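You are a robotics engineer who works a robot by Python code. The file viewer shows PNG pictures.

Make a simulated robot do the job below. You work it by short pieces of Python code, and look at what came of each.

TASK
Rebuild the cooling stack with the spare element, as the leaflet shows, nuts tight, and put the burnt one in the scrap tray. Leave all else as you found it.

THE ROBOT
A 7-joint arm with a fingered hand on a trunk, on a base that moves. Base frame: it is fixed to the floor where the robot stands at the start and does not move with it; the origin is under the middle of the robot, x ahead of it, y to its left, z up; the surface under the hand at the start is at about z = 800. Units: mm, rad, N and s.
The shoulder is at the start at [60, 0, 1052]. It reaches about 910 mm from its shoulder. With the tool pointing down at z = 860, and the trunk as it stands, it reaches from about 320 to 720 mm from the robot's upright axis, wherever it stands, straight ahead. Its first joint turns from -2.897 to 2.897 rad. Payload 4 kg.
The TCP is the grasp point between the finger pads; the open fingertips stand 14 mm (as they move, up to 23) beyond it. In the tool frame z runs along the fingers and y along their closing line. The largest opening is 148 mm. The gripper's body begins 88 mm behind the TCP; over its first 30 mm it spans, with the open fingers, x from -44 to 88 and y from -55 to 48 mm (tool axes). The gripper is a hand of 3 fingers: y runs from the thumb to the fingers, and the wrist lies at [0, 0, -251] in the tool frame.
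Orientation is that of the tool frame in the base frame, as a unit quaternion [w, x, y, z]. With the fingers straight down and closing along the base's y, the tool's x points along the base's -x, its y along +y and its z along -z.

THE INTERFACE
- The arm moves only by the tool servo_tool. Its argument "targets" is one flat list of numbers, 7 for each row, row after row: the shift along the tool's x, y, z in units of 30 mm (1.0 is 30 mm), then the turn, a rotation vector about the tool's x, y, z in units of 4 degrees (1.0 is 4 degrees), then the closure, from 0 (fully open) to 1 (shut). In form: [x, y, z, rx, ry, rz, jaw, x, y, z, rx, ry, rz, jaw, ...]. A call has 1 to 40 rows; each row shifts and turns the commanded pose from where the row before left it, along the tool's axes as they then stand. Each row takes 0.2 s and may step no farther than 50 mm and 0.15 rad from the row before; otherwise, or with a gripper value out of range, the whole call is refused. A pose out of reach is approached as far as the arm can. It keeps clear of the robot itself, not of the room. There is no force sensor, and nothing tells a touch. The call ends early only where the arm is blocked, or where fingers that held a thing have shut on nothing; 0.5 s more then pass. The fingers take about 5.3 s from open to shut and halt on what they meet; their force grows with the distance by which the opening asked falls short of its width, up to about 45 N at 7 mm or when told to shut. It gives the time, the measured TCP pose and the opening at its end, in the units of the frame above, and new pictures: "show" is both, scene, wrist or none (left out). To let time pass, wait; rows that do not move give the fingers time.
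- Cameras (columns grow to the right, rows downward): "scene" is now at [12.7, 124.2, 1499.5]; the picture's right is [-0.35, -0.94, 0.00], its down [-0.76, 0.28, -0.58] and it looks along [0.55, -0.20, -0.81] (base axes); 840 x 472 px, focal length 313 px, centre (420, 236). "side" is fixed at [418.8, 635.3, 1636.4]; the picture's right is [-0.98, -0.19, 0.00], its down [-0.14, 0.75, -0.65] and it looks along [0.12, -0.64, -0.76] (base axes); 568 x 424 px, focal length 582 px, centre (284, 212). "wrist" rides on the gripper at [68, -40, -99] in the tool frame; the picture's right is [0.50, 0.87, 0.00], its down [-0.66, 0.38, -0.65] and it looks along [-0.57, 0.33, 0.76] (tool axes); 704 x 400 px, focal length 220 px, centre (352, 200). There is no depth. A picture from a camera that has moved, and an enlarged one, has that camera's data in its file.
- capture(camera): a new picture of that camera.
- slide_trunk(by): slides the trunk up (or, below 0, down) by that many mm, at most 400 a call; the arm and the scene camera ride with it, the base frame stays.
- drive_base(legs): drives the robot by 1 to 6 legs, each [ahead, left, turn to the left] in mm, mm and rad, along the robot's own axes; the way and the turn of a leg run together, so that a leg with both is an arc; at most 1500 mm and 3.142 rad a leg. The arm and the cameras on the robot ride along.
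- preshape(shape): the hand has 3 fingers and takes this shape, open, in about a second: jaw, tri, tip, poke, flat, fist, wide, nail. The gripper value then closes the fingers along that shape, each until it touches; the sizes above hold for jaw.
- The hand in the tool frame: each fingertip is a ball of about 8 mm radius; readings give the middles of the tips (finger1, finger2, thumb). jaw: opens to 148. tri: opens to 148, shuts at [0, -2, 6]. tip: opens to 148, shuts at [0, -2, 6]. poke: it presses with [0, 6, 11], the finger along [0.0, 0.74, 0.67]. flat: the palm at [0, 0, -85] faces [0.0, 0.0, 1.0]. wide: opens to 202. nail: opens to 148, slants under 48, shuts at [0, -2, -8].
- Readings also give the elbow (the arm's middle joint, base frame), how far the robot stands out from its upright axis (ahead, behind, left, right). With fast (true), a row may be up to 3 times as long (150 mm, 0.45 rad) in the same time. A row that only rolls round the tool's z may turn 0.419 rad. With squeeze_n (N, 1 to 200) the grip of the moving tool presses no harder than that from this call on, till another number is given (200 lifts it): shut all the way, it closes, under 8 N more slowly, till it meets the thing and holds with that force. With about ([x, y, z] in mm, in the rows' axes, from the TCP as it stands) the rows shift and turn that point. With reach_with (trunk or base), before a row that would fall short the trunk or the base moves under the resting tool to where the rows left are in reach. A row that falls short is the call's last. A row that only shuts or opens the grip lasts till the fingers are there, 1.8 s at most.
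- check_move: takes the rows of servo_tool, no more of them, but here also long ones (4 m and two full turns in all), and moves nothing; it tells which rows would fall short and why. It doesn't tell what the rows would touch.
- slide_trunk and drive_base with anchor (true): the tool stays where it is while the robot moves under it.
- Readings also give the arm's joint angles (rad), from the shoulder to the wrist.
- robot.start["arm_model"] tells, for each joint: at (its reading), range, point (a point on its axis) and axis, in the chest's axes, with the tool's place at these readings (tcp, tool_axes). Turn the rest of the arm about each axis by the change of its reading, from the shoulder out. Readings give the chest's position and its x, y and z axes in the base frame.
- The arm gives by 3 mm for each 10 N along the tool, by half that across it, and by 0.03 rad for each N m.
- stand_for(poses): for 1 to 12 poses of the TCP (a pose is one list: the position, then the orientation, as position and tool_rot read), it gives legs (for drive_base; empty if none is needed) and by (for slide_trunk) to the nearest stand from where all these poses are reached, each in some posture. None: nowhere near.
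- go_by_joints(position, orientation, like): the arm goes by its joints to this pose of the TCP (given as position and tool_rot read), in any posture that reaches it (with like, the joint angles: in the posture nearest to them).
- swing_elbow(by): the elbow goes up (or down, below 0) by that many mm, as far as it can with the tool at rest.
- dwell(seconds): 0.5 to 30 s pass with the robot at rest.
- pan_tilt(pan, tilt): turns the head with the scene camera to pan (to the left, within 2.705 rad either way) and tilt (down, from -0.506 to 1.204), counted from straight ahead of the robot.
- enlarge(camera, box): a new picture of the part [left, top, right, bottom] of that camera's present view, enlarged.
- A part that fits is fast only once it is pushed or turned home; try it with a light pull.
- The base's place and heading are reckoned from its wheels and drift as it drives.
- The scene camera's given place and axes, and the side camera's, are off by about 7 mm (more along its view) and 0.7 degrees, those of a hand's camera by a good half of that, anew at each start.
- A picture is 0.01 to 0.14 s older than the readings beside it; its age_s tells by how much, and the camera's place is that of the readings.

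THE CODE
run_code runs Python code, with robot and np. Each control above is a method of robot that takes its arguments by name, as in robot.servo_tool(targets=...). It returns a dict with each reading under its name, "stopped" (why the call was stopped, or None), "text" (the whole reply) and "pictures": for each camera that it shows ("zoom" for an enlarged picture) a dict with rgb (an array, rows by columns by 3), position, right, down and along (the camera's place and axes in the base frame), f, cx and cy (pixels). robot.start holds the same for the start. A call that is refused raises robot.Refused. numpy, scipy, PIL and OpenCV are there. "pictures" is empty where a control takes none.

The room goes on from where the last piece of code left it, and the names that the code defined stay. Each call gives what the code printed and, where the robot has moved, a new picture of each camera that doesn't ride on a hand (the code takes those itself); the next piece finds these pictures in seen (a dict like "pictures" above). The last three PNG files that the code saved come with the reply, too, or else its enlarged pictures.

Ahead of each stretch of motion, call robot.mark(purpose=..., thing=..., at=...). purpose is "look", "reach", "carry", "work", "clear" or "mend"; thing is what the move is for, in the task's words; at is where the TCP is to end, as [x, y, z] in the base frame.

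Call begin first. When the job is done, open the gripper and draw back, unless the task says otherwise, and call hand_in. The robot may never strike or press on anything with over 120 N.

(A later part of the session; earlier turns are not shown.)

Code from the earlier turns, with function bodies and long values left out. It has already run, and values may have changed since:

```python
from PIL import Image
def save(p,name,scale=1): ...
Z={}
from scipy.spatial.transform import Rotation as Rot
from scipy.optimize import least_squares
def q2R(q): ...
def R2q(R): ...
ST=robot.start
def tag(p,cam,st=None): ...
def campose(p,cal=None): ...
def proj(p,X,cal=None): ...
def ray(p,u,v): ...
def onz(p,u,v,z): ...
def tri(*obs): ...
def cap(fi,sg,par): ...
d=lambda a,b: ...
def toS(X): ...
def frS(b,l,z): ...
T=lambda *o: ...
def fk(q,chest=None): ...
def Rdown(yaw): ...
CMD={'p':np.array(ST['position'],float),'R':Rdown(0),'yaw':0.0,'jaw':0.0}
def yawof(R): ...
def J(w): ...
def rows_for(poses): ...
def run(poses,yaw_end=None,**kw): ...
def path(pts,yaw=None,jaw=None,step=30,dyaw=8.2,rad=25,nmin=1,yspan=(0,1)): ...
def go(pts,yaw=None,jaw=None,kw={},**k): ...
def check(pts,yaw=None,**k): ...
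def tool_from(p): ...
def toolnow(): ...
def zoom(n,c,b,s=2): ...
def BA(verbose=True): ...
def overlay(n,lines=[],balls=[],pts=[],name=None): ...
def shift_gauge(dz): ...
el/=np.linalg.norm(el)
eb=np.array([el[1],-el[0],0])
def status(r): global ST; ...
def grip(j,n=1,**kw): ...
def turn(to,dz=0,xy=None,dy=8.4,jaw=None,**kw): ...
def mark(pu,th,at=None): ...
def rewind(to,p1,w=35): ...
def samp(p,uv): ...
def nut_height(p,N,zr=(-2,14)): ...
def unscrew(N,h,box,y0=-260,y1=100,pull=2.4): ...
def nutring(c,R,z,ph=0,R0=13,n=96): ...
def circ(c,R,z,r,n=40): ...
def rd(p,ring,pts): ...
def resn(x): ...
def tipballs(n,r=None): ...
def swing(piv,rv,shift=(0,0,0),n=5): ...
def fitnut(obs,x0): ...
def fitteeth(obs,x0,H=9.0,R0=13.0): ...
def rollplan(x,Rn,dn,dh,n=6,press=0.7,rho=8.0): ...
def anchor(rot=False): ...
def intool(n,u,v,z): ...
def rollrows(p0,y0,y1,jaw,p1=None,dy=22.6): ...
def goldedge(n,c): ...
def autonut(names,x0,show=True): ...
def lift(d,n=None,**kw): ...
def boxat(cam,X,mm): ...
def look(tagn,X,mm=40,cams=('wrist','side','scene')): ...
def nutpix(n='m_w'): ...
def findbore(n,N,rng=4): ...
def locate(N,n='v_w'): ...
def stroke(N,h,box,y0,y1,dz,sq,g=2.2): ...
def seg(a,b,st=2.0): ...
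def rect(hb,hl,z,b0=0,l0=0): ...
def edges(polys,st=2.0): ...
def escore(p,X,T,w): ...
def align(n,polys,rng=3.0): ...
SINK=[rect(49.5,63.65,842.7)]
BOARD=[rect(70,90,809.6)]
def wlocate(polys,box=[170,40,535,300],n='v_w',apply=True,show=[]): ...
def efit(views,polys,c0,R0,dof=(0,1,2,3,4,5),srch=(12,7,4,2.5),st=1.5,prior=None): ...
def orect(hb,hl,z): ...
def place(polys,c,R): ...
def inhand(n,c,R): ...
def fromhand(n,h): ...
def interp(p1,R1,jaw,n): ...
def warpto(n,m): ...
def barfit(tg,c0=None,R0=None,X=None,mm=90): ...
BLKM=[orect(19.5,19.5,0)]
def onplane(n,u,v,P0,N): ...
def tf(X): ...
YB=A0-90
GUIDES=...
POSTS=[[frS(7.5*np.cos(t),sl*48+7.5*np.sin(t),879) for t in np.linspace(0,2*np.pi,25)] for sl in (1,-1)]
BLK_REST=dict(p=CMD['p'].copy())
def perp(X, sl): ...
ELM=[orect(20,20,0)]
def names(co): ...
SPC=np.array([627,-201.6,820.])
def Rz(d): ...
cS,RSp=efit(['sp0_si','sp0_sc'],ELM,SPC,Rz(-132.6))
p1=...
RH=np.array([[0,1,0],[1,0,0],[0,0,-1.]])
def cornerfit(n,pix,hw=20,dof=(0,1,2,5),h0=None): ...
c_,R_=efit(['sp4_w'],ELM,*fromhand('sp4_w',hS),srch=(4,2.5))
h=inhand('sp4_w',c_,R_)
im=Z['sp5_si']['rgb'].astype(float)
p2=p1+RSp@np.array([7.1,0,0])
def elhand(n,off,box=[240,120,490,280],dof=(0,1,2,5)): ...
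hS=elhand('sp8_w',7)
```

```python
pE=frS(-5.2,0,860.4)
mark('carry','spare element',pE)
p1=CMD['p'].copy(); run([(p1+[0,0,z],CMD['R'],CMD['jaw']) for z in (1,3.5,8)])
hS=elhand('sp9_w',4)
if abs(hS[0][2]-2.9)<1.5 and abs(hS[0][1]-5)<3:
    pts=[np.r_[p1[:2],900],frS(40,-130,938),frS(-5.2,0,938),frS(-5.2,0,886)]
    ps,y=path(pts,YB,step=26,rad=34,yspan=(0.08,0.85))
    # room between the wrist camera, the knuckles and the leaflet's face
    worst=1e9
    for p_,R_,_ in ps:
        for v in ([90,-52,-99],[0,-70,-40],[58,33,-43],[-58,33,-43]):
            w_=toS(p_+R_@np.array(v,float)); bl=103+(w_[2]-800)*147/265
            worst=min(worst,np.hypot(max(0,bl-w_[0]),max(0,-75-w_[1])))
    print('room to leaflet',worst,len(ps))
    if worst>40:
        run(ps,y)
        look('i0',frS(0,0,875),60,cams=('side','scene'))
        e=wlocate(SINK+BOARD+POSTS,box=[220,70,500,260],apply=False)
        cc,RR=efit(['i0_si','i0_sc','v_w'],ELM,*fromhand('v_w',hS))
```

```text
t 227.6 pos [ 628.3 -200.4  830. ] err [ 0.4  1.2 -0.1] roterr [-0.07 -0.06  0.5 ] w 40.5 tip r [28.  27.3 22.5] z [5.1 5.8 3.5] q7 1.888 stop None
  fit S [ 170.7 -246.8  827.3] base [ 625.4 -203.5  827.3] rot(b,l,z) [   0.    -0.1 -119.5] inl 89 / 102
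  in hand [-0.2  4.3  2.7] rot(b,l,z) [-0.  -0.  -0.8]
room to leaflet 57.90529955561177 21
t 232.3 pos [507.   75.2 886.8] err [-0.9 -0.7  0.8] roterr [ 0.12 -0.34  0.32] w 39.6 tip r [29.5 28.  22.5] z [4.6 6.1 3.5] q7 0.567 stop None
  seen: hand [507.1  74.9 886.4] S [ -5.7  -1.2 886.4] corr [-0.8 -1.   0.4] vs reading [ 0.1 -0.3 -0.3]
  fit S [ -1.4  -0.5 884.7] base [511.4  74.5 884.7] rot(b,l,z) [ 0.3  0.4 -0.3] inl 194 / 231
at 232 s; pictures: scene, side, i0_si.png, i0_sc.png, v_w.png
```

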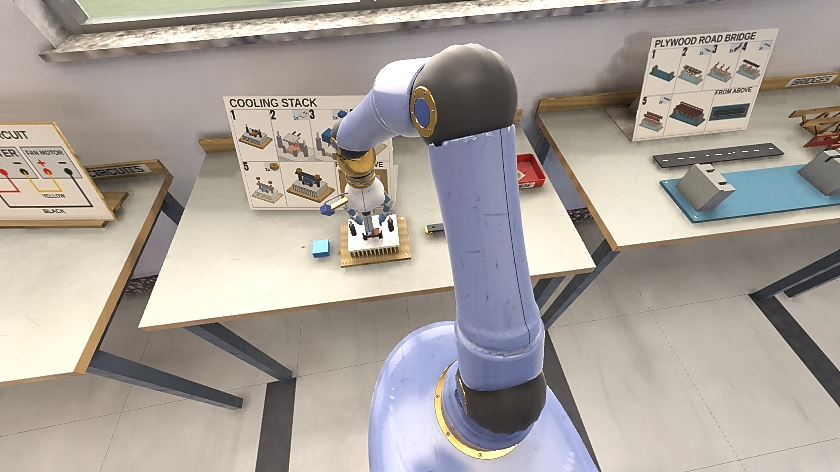

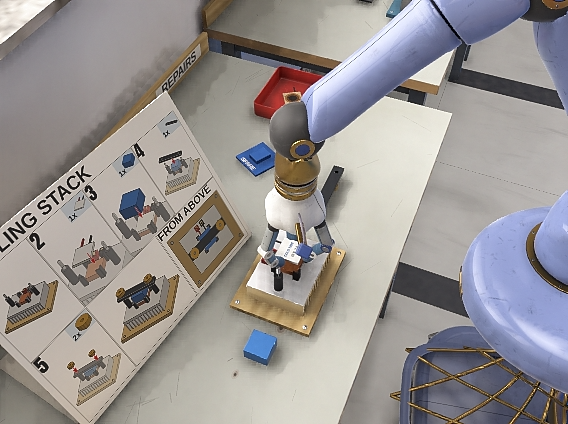

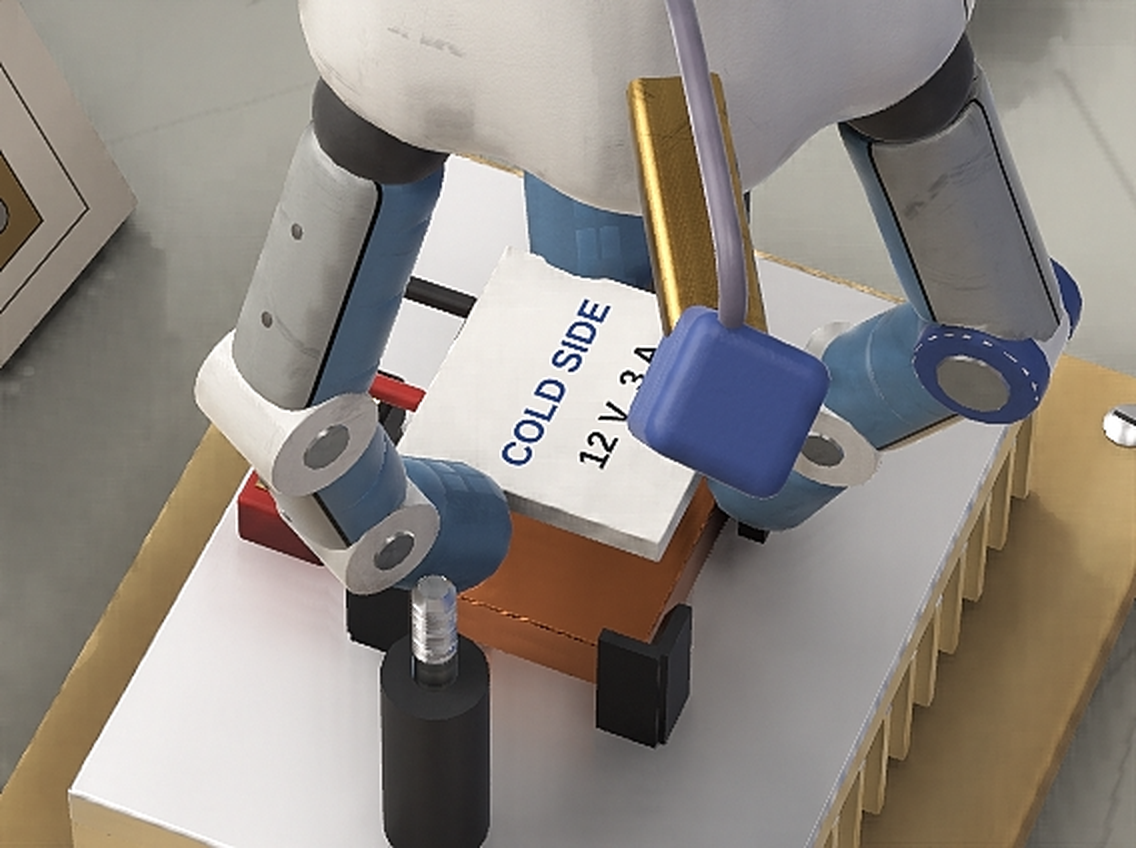

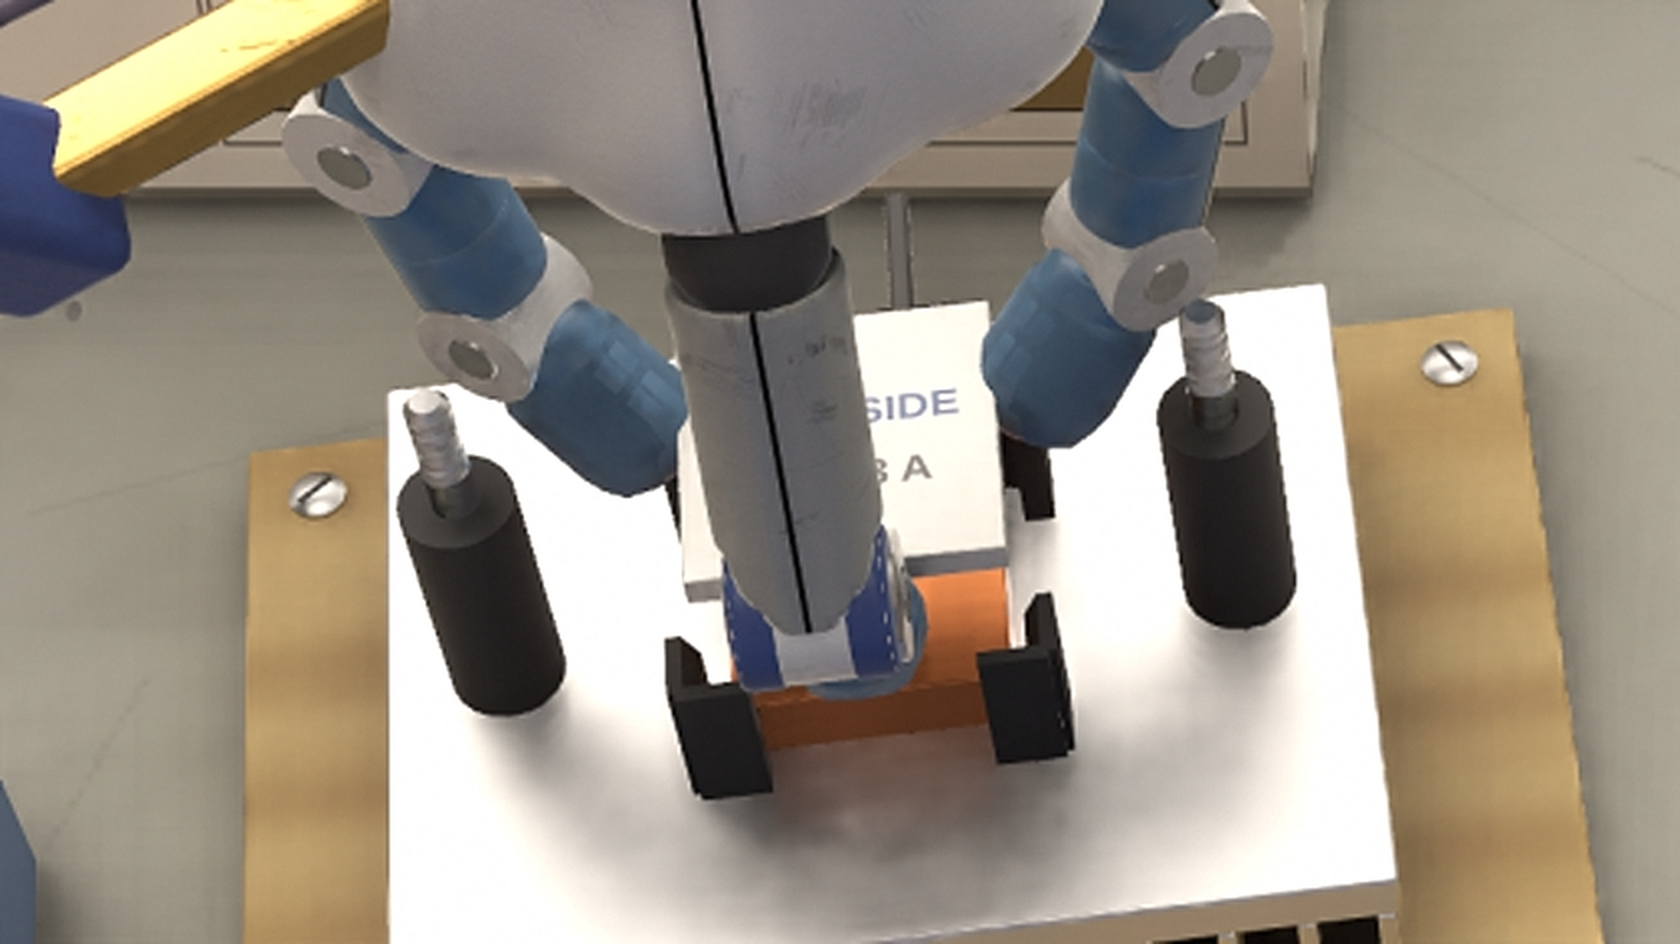

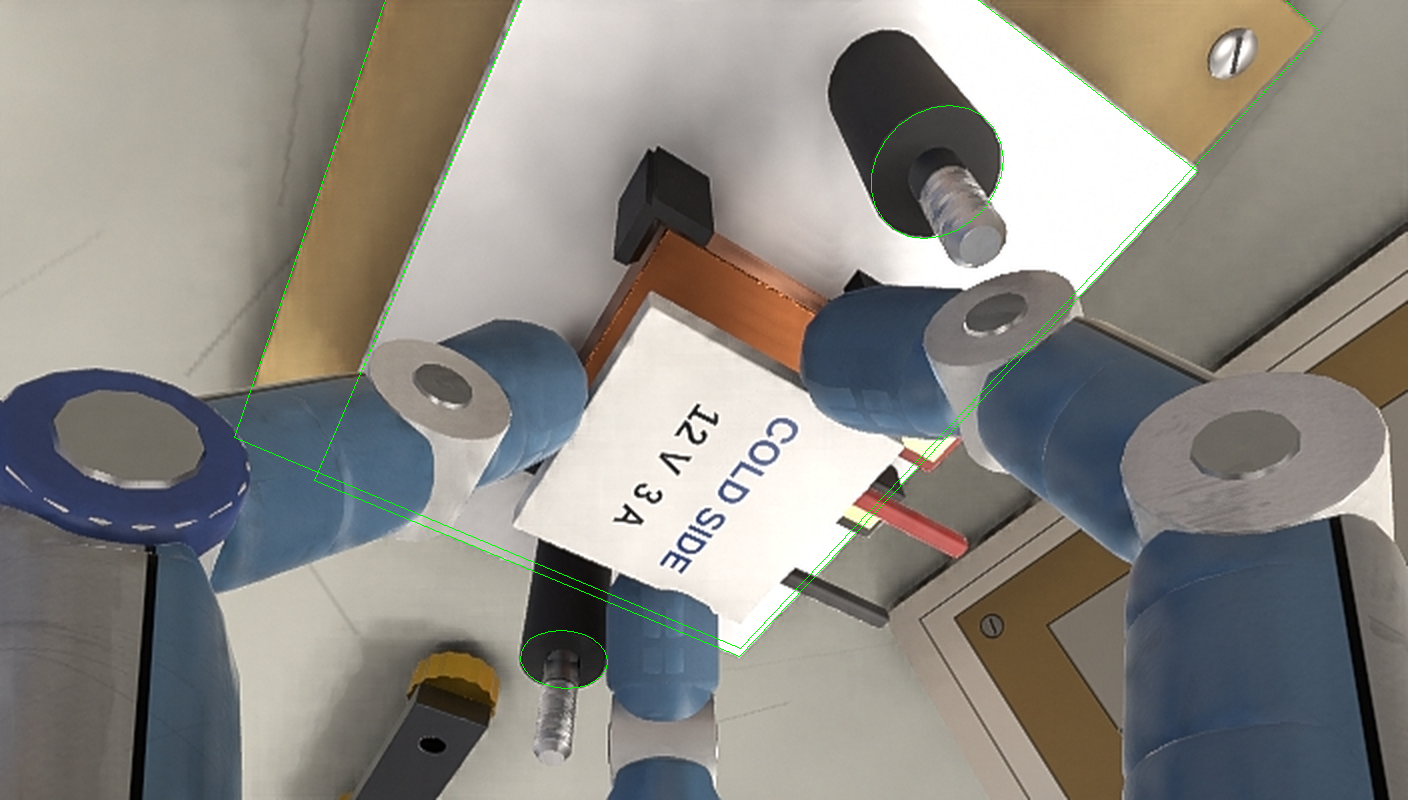

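```python
p0=CMD['p'].copy(); p1=p0+0.3*eb+0.5*el-[0,0,13]
R1=Rz(0.3)@CMD['R']
run([(p0+(p1-p0)*t,R1,CMD['jaw']) for t in (0.35,0.75,1)]); CMD['yaw']+=0.3
look('i1',frS(0,0,868),60,cams=('side','scene'))
e=wlocate(SINK+BOARD+POSTS,box=[220,70,500,260],apply=False)
cc,RR=efit(['i1_si','i1_sc','v_w'],ELM,cc+(p1-p0),RR)
```

```text
t 233.4 pos [507.   76.9 872.6] err [-1.3  0.5 -0.4] roterr [ 0.13 -0.29 -0.08] w 40.3 tip r [29.5 27.9 22.5] z [4.6 5.2 3.5] q7 0.576 stop None
  seen: hand [507.4  75.9 873.1] S [ -5.7  -0.1 873.1] corr [-0.9 -0.4  0.1] vs reading [ 0.5 -0.9  0.6]
  fit S [ -1.3   0.6 871.6] base [511.8  75.6 871.6] rot(b,l,z) [-0.2 -0.  -0.3] inl 200 / 247
at 233 s; pictures: scene, side, i1_si.png, i1_sc.png, v_w.png
```

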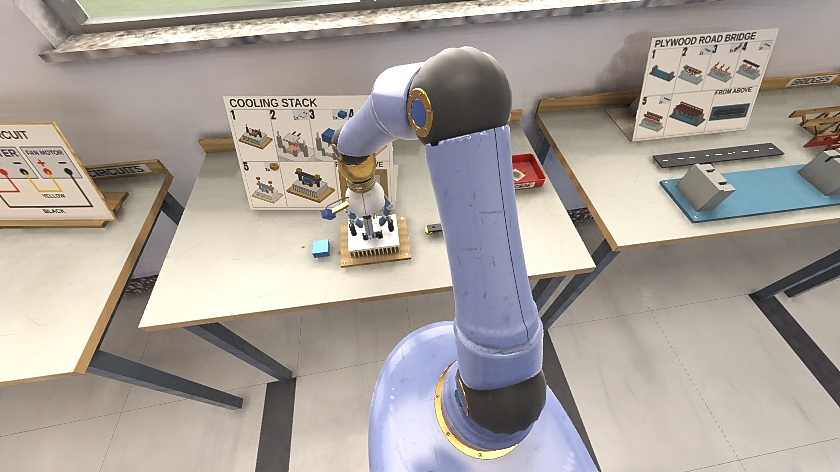

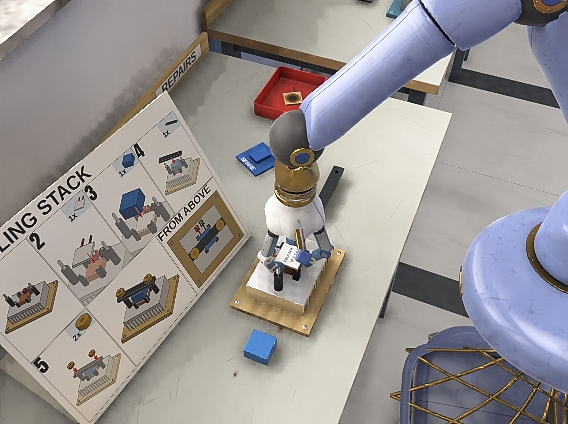

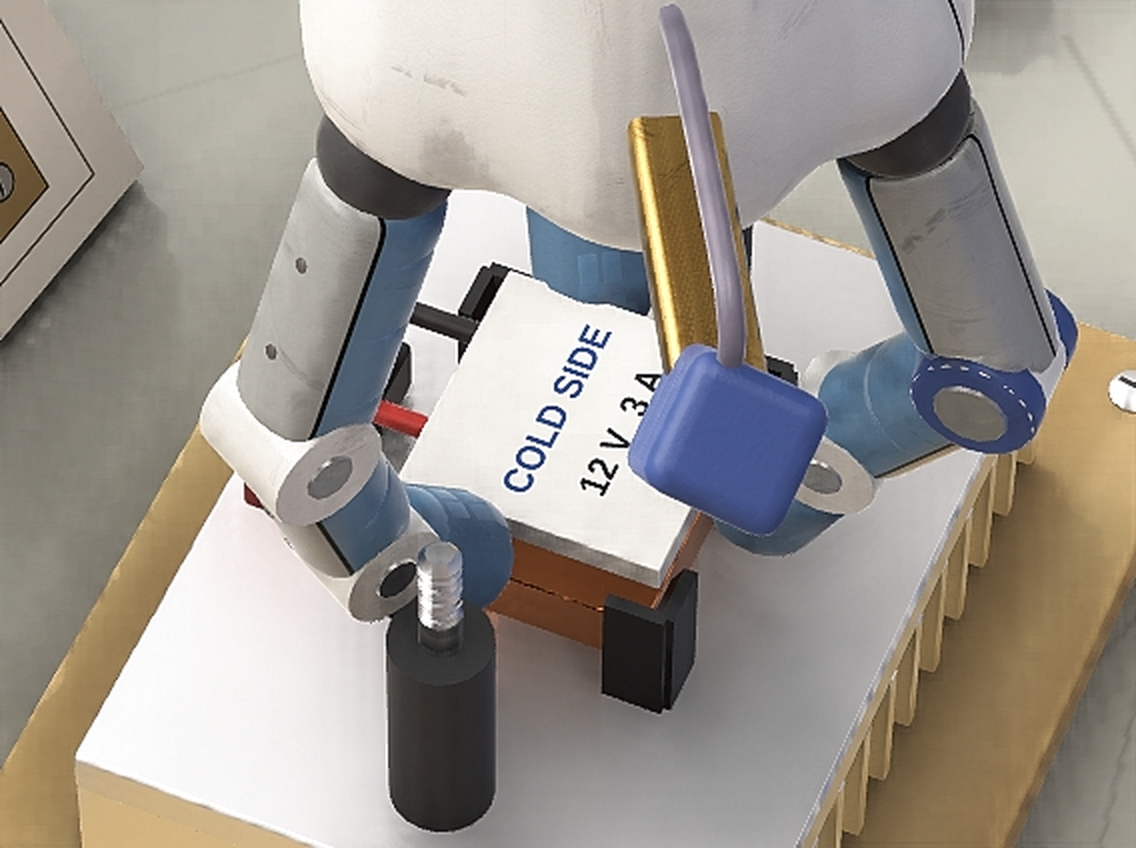

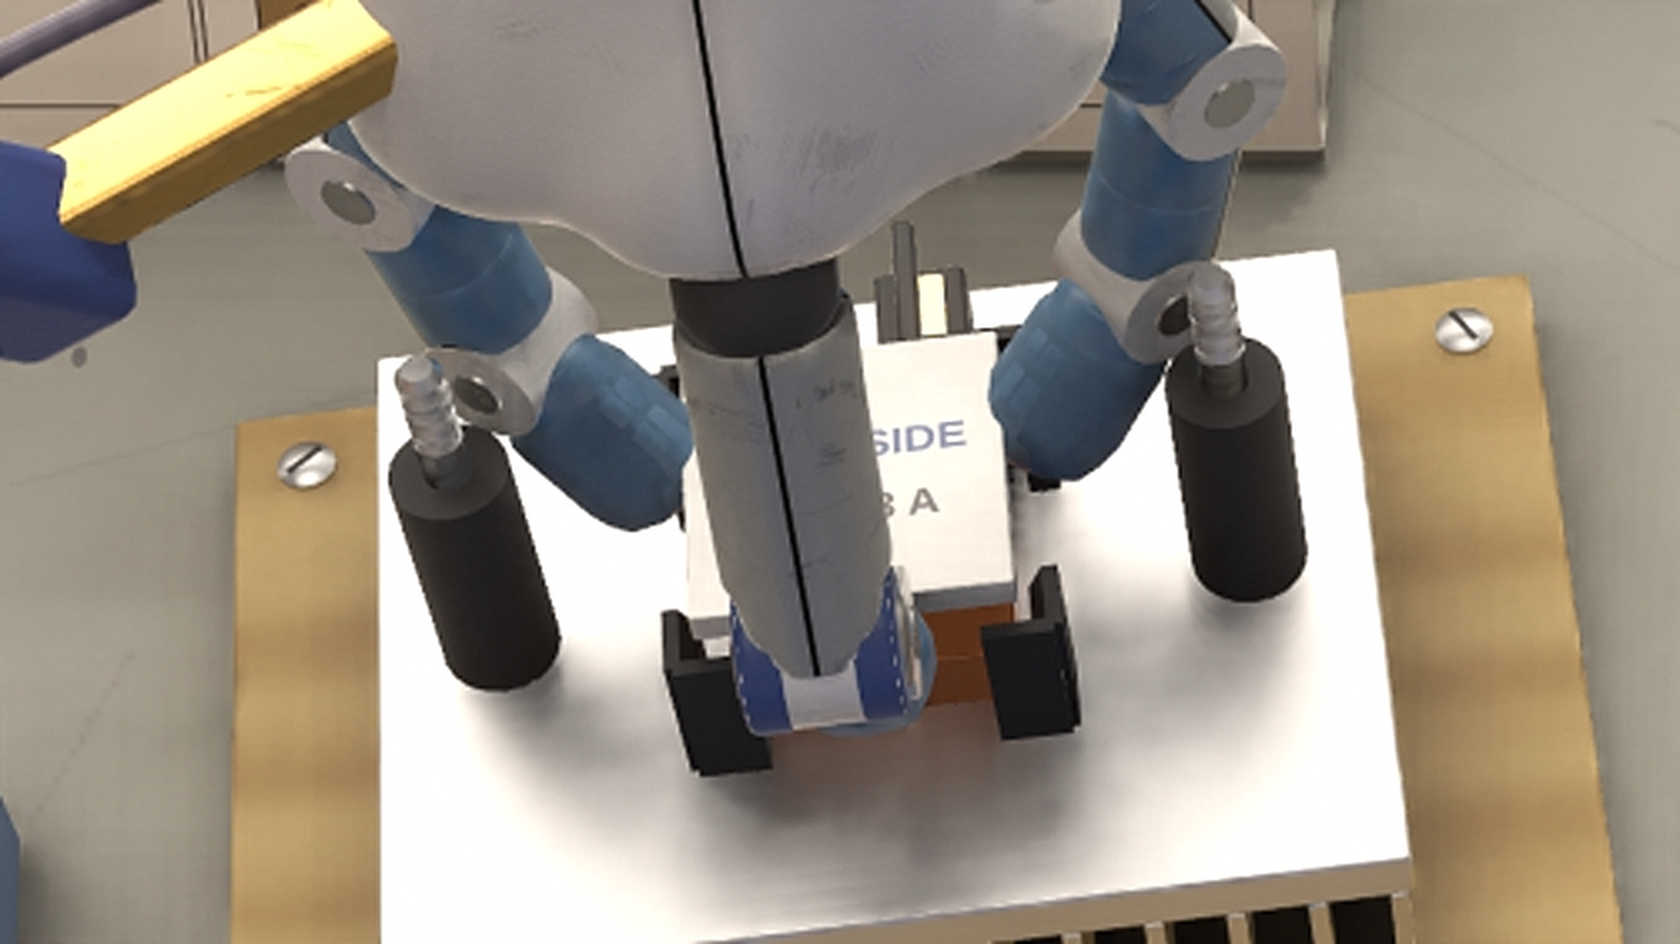

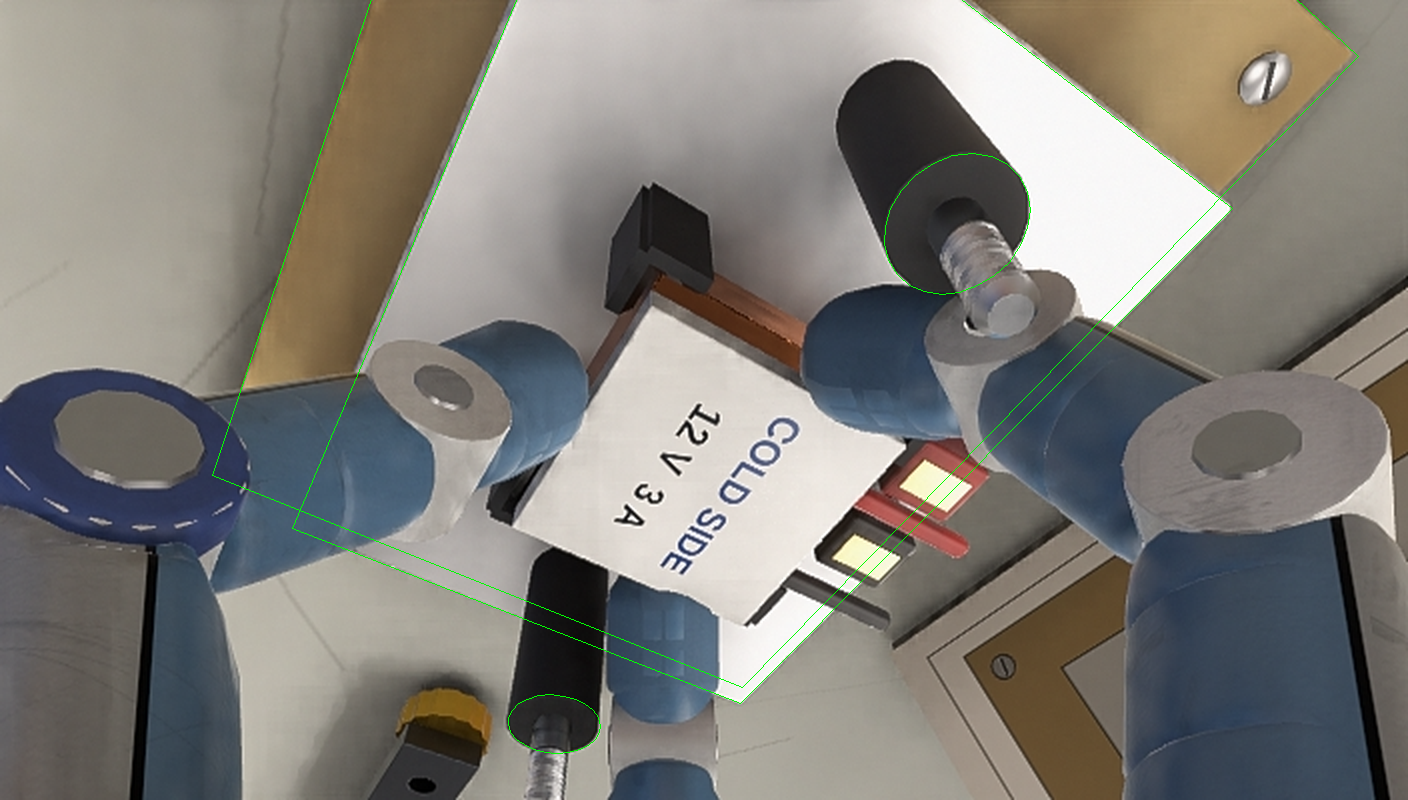

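```python
p0=CMD['p'].copy()
run([(p0+db*eb-0.4*el-[0,0,dz],CMD['R'],CMD['jaw']) for db,dz in ((0.2,1.5),(0.4,3.5),(0.7,5.5),(0.9,8))])
look('i2',frS(0,0,865),60,cams=('side','scene'))
e=wlocate(SINK+BOARD+POSTS,box=[220,70,500,260],apply=False)
cc,RR=efit(['i2_si','i2_sc','v_w'],ELM,cc+(CMD['p']-p0),RR)
tilt=np.degrees(np.arccos(RR[2,2]))
if tilt<3 and abs(cc[2]-863.6)<1:
    p0=CMD['p'].copy(); d=cc[2]-857.6
    run([(p0-[0,0,d*t],CMD['R'],CMD['jaw']) for t in (0.4,0.75,1)])
    look('i3',frS(0,0,865),60,cams=('side','scene'))
    e=wlocate(SINK+BOARD+POSTS,box=[220,70,500,260],apply=False)
    cc,RR=efit(['i3_si','i3_sc','v_w'],ELM,cc+(CMD['p']-p0),RR)
```

```text
t 234.7 pos [507.9  76.2 866.5] err [-1.1  0.4  1.5] roterr [ 0.06 -0.47 -0.05] w 40.4 tip r [27.9 27.5 22.5] z [3.6 5.3 3.5] q7 0.581 stop None
  seen: hand [508.   75.6 865.6] S [ -5.   -0.2 865.6] corr [-1.  -0.1  0.6] vs reading [ 0.1 -0.5 -0.9]
  fit S [ -0.7   0.2 864.4] base [512.3  75.1 864.4] rot(b,l,z) [ 0.1  0.3 -0. ] inl 188 / 254
t 235.7 pos [507.8  75.6 859.6] err [-1.3 -0.1  1.4] roterr [ 0.09 -0.5  -0.07] w 40.2 tip r [27.9 27.5 22.5] z [3.6 5.3 3.5] q7 0.585 stop None
  seen: hand [507.9  75.5 858.7] S [ -5.1  -0.4 858.7] corr [-1.2 -0.2  0.5] vs reading [ 0.1 -0.1 -0.8]
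  fit S [ -0.8   0.1 857.9] base [512.2  75.  857.9] rot(b,l,z) [0.2 0.5 0.1] inl 194 / 227
at 236 s; pictures: scene, side, i3_si.png, i3_sc.png, v_w.png
```

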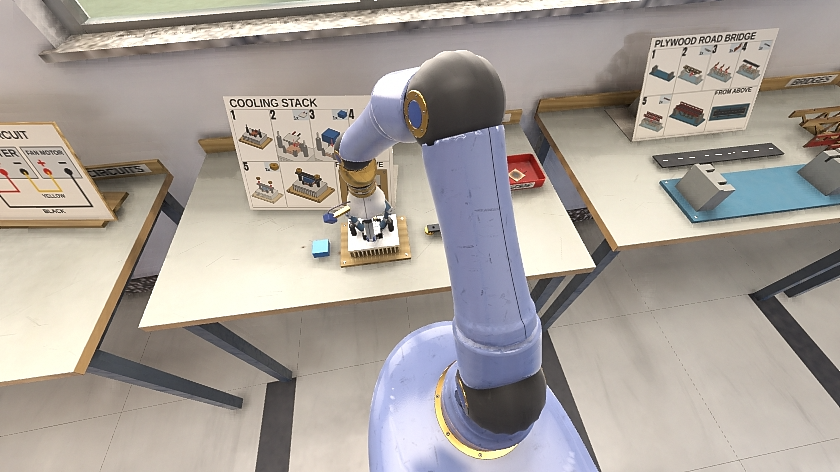

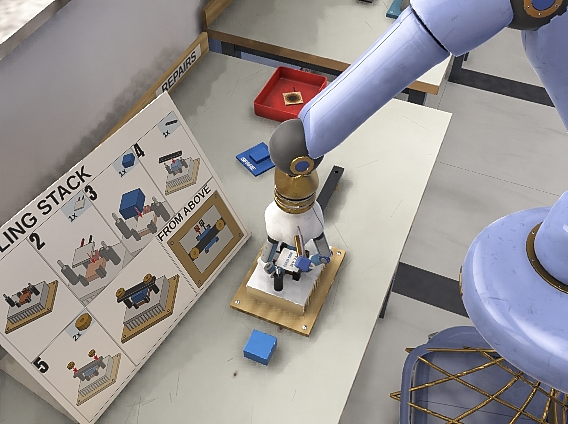

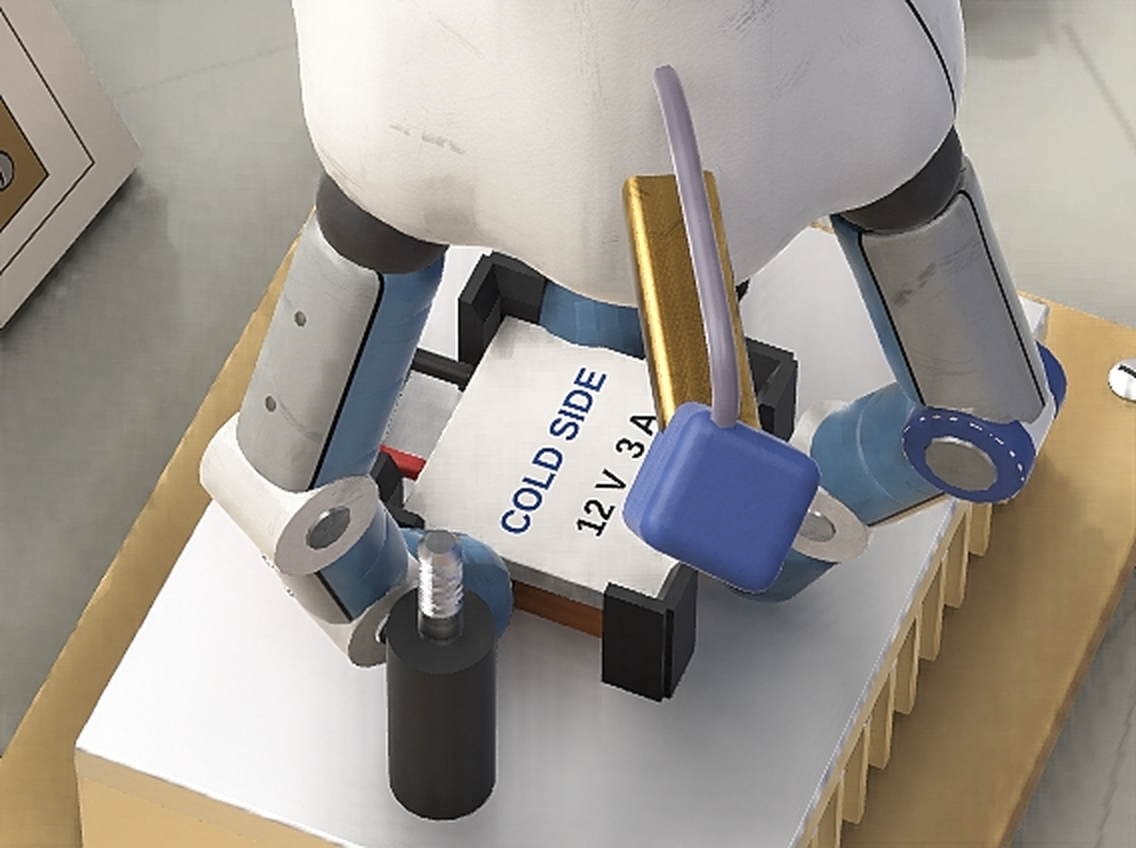

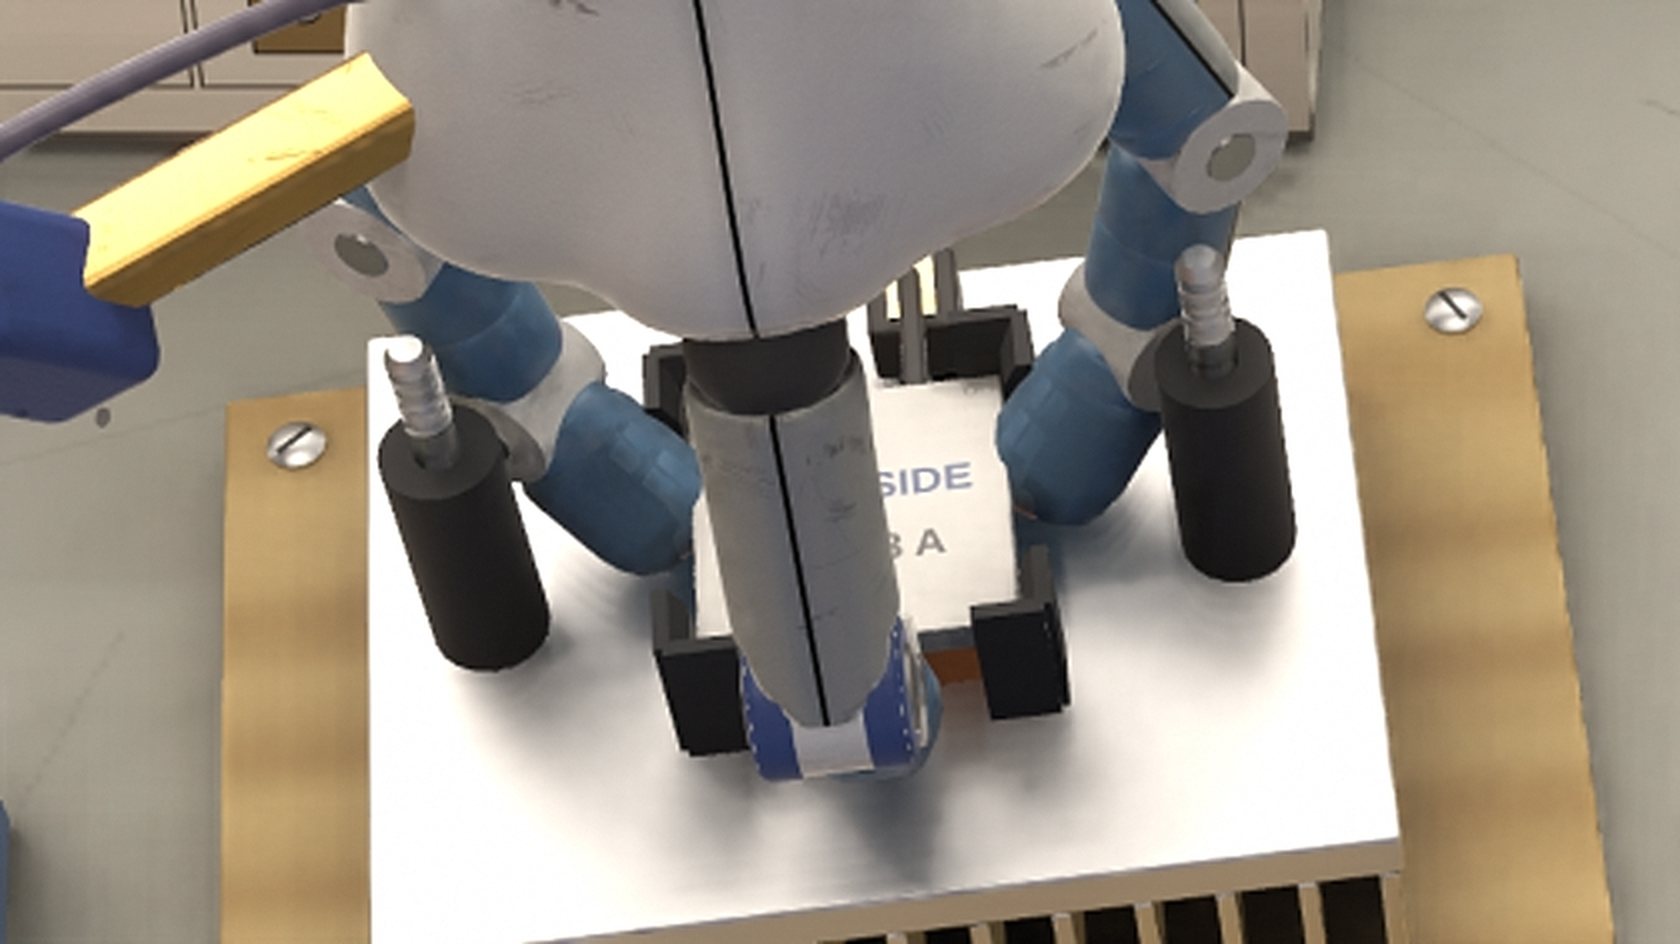

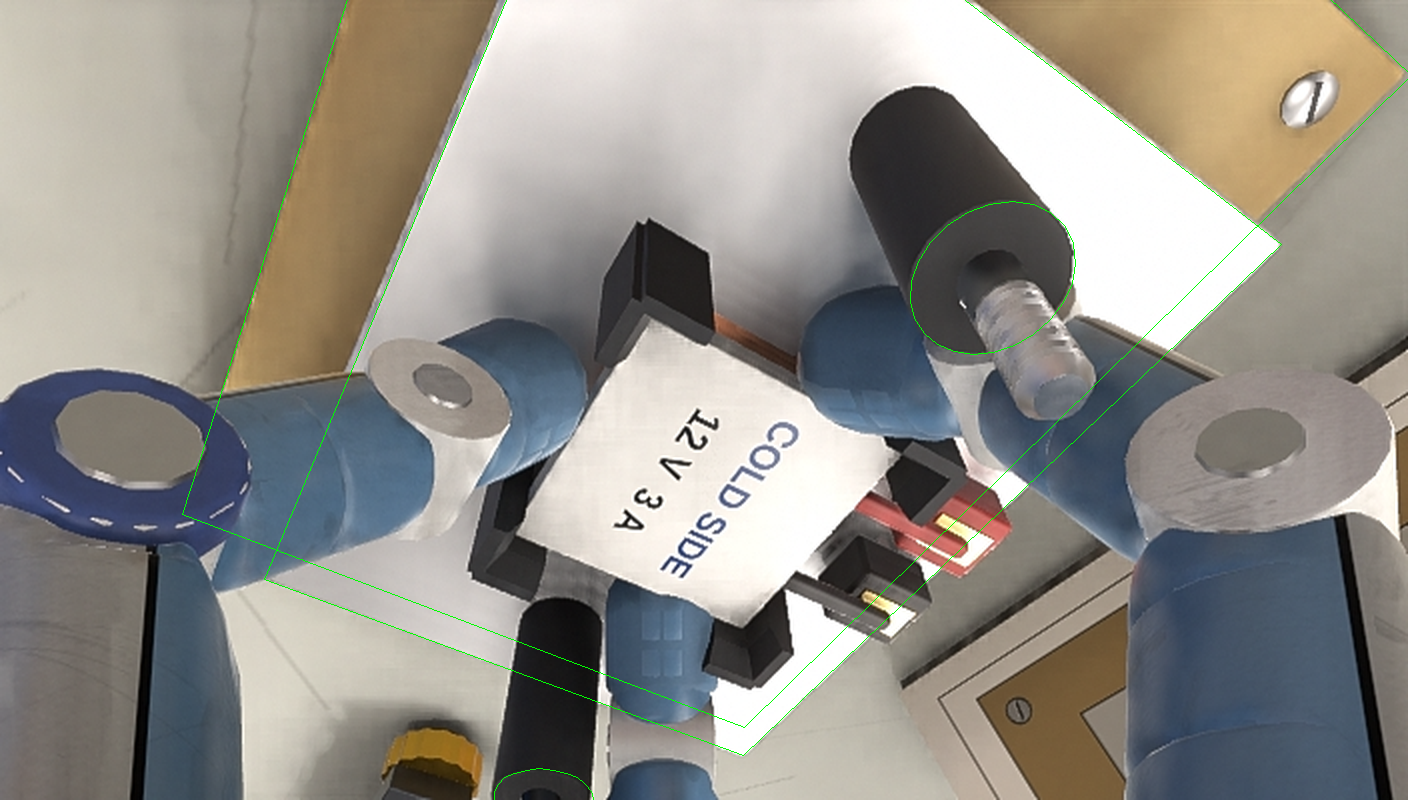

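```python
p0=CMD['p'].copy(); p1=p0-3.5*eb+0.2*el
mark('clear','spare element',p1+[0,0,75])
run([(p0+(p1-p0)*t,CMD['R'],J(58)) for t in (0.15,0.5,1,1)]); print(ST['fingertips'])
look('i4',frS(0,0,865),60,cams=('side','scene'))
e=wlocate(SINK+BOARD+POSTS+GUIDES,box=[220,70,500,260],apply=False)
cc,RR=efit(['i4_si','i4_sc','v_w'],ELM,cc,RR)
```

```text
t 237.7 pos [504.9  77.1 858.8] err [-0.8  0.5  0.5] roterr [ 0.03 -0.29  0.04] w 58.8 tip r [37.  39.5 37.6] z [6.1 5.9 6. ] q7 0.59 stop None
[[32.1, 18.4, 6.1], [-34.1, 20.0, 5.9], [0.2, -37.6, 6.0]]
  seen: hand [505.1  76.9 857.9] S [ -8.1   0.4 857.9] corr [-0.6  0.3 -0.4] vs reading [ 0.2 -0.2 -0.9]
  fit S [ -0.8   0.1 857.7] base [512.2  75.1 857.7] rot(b,l,z) [ 0.2 -0.   0.2] inl 209 / 242
at 238 s; pictures: scene, side, i4_si.png, i4_sc.png, v_w.png
```

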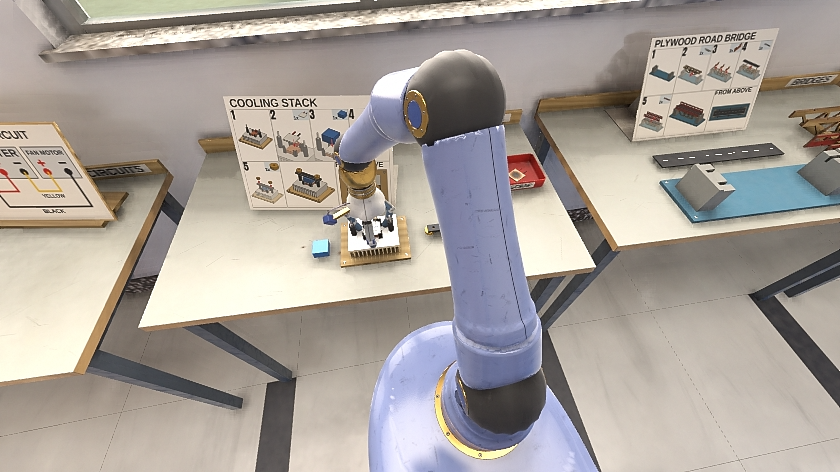

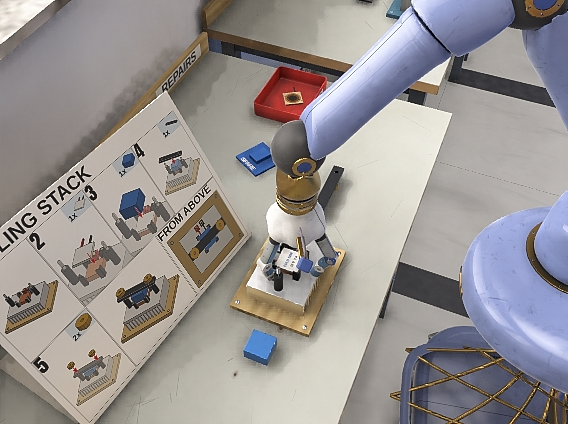

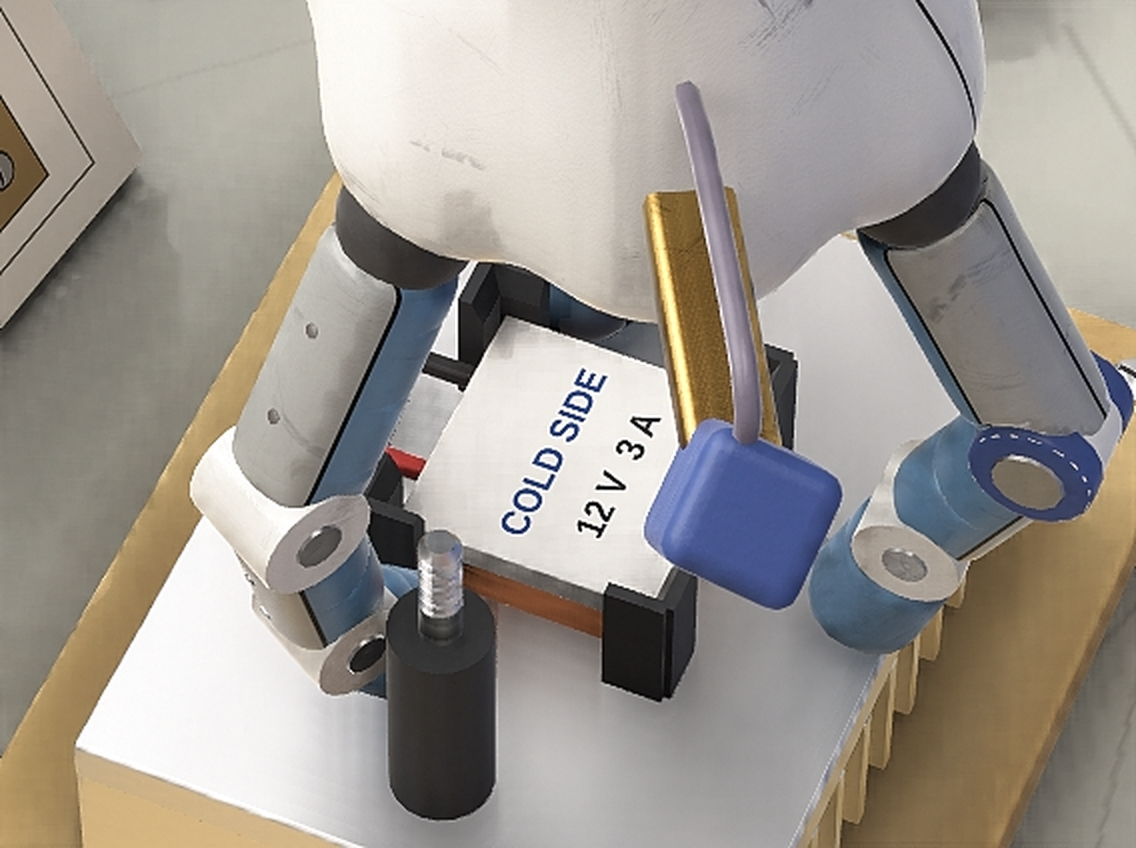

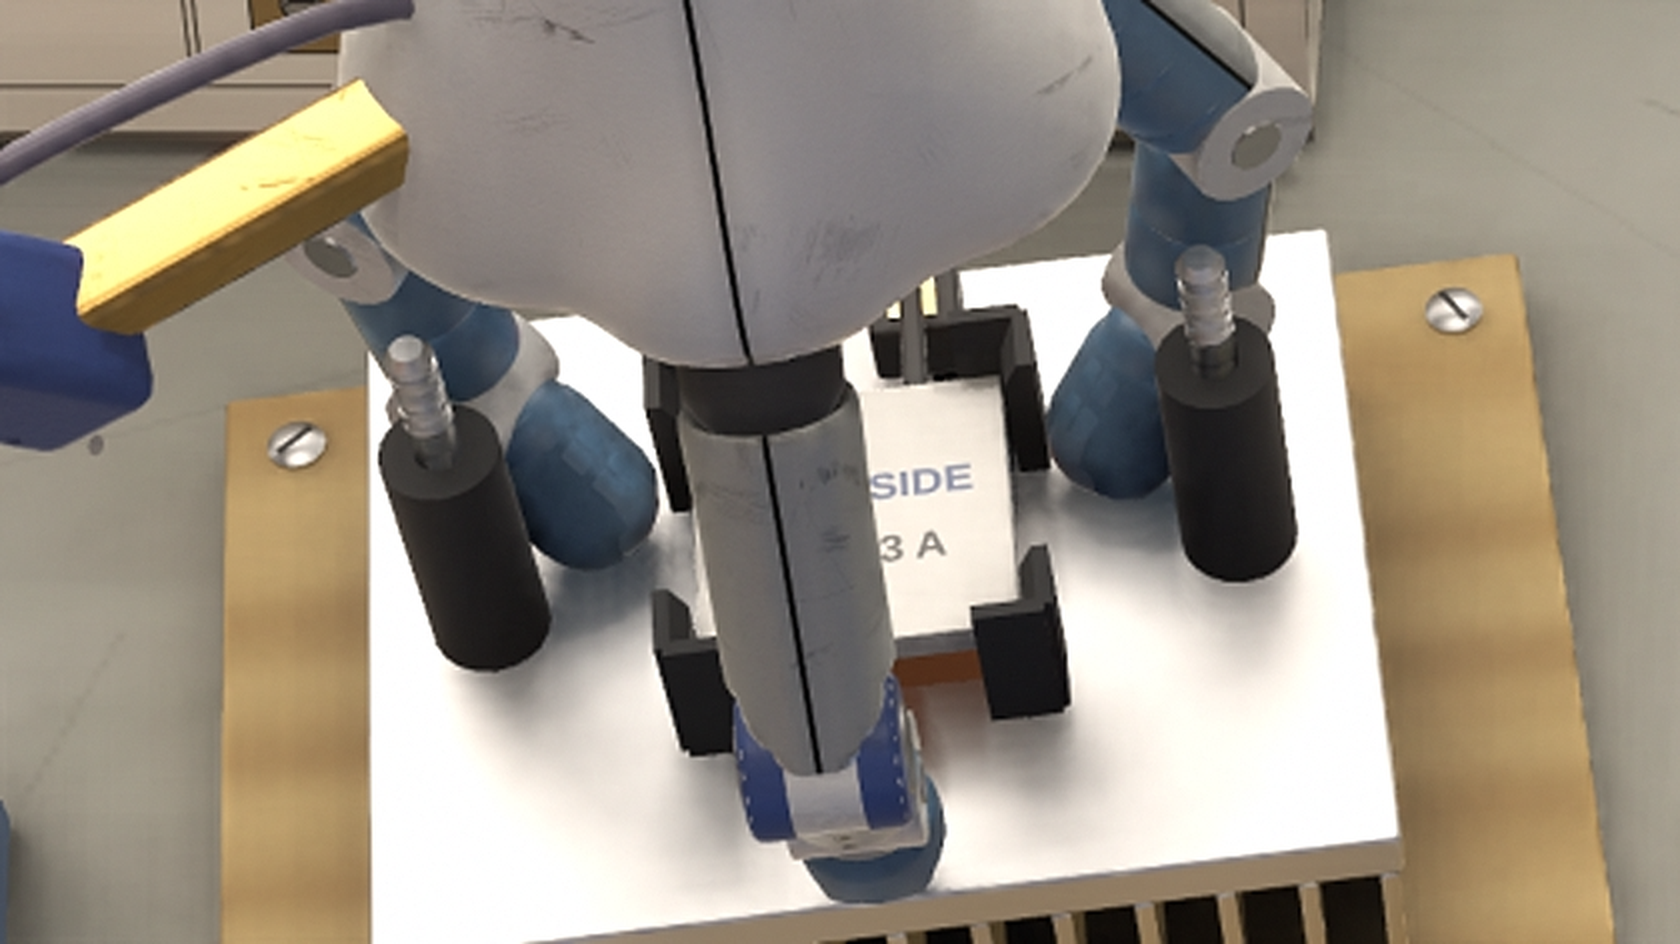

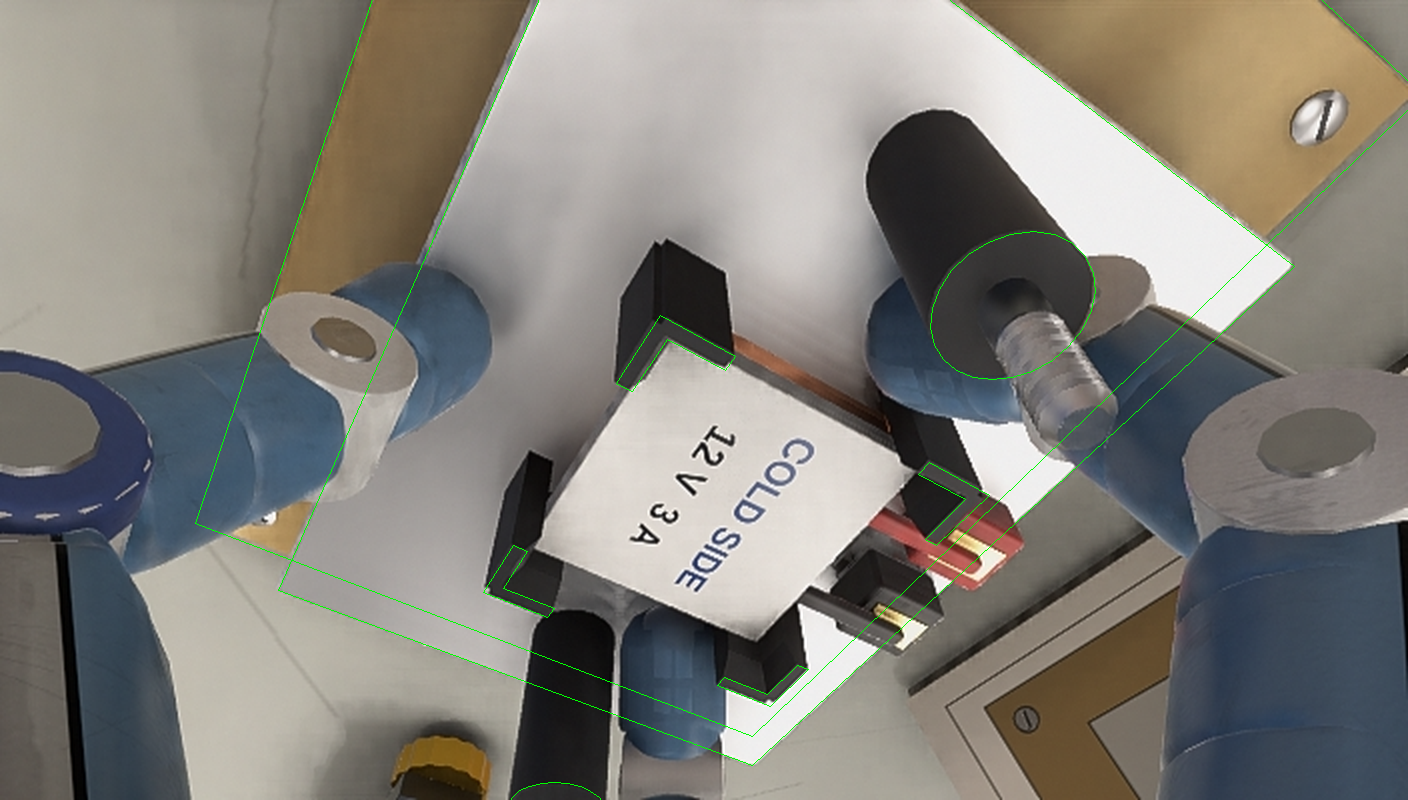

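```python
cB3,RB3=BLK_REST['c'],BLK_REST['R']
pG=cB3+RB3@np.array([-7.0,0,-1.3])
p0=CMD['p'].copy()
first=[(p0+[0,0,z],CMD['R'],J(58)) for z in (3,10,22)]
CMD['p']=first[-1][0]; ps,y=path([np.r_[p0[:2],936],np.r_[pG[:2],936],pG+[0,0,22]],YB+0.3,step=32,rad=24); CMD['p']=p0
mark('reach','blue block',pG)
run(first+ps,y)
BLKN=place(BLKM,cB3,RB3)
look('m0',cB3+[0,0,5],55,cams=('side','scene'))
e=wlocate(BLKN+BOARD,box=[220,70,500,280],apply=False)
```

```text
t 241.1 pos [526.6 216.1 842.8] err [-0.8  1.1  1. ] roterr [ 0.18 -0.3   0.03] w 57.9 tip r [37.  36.2 37.6] z [6.1 5.5 6. ] q7 0.864 stop None
  seen: hand [527.1 215.4 843.1] S [-17.1 140.4 843.1] corr [-0.4  0.4  1.3] vs reading [ 0.5 -0.6  0.3]
at 241 s; pictures: scene, side, m0_si.png, m0_sc.png, v_w.png
```

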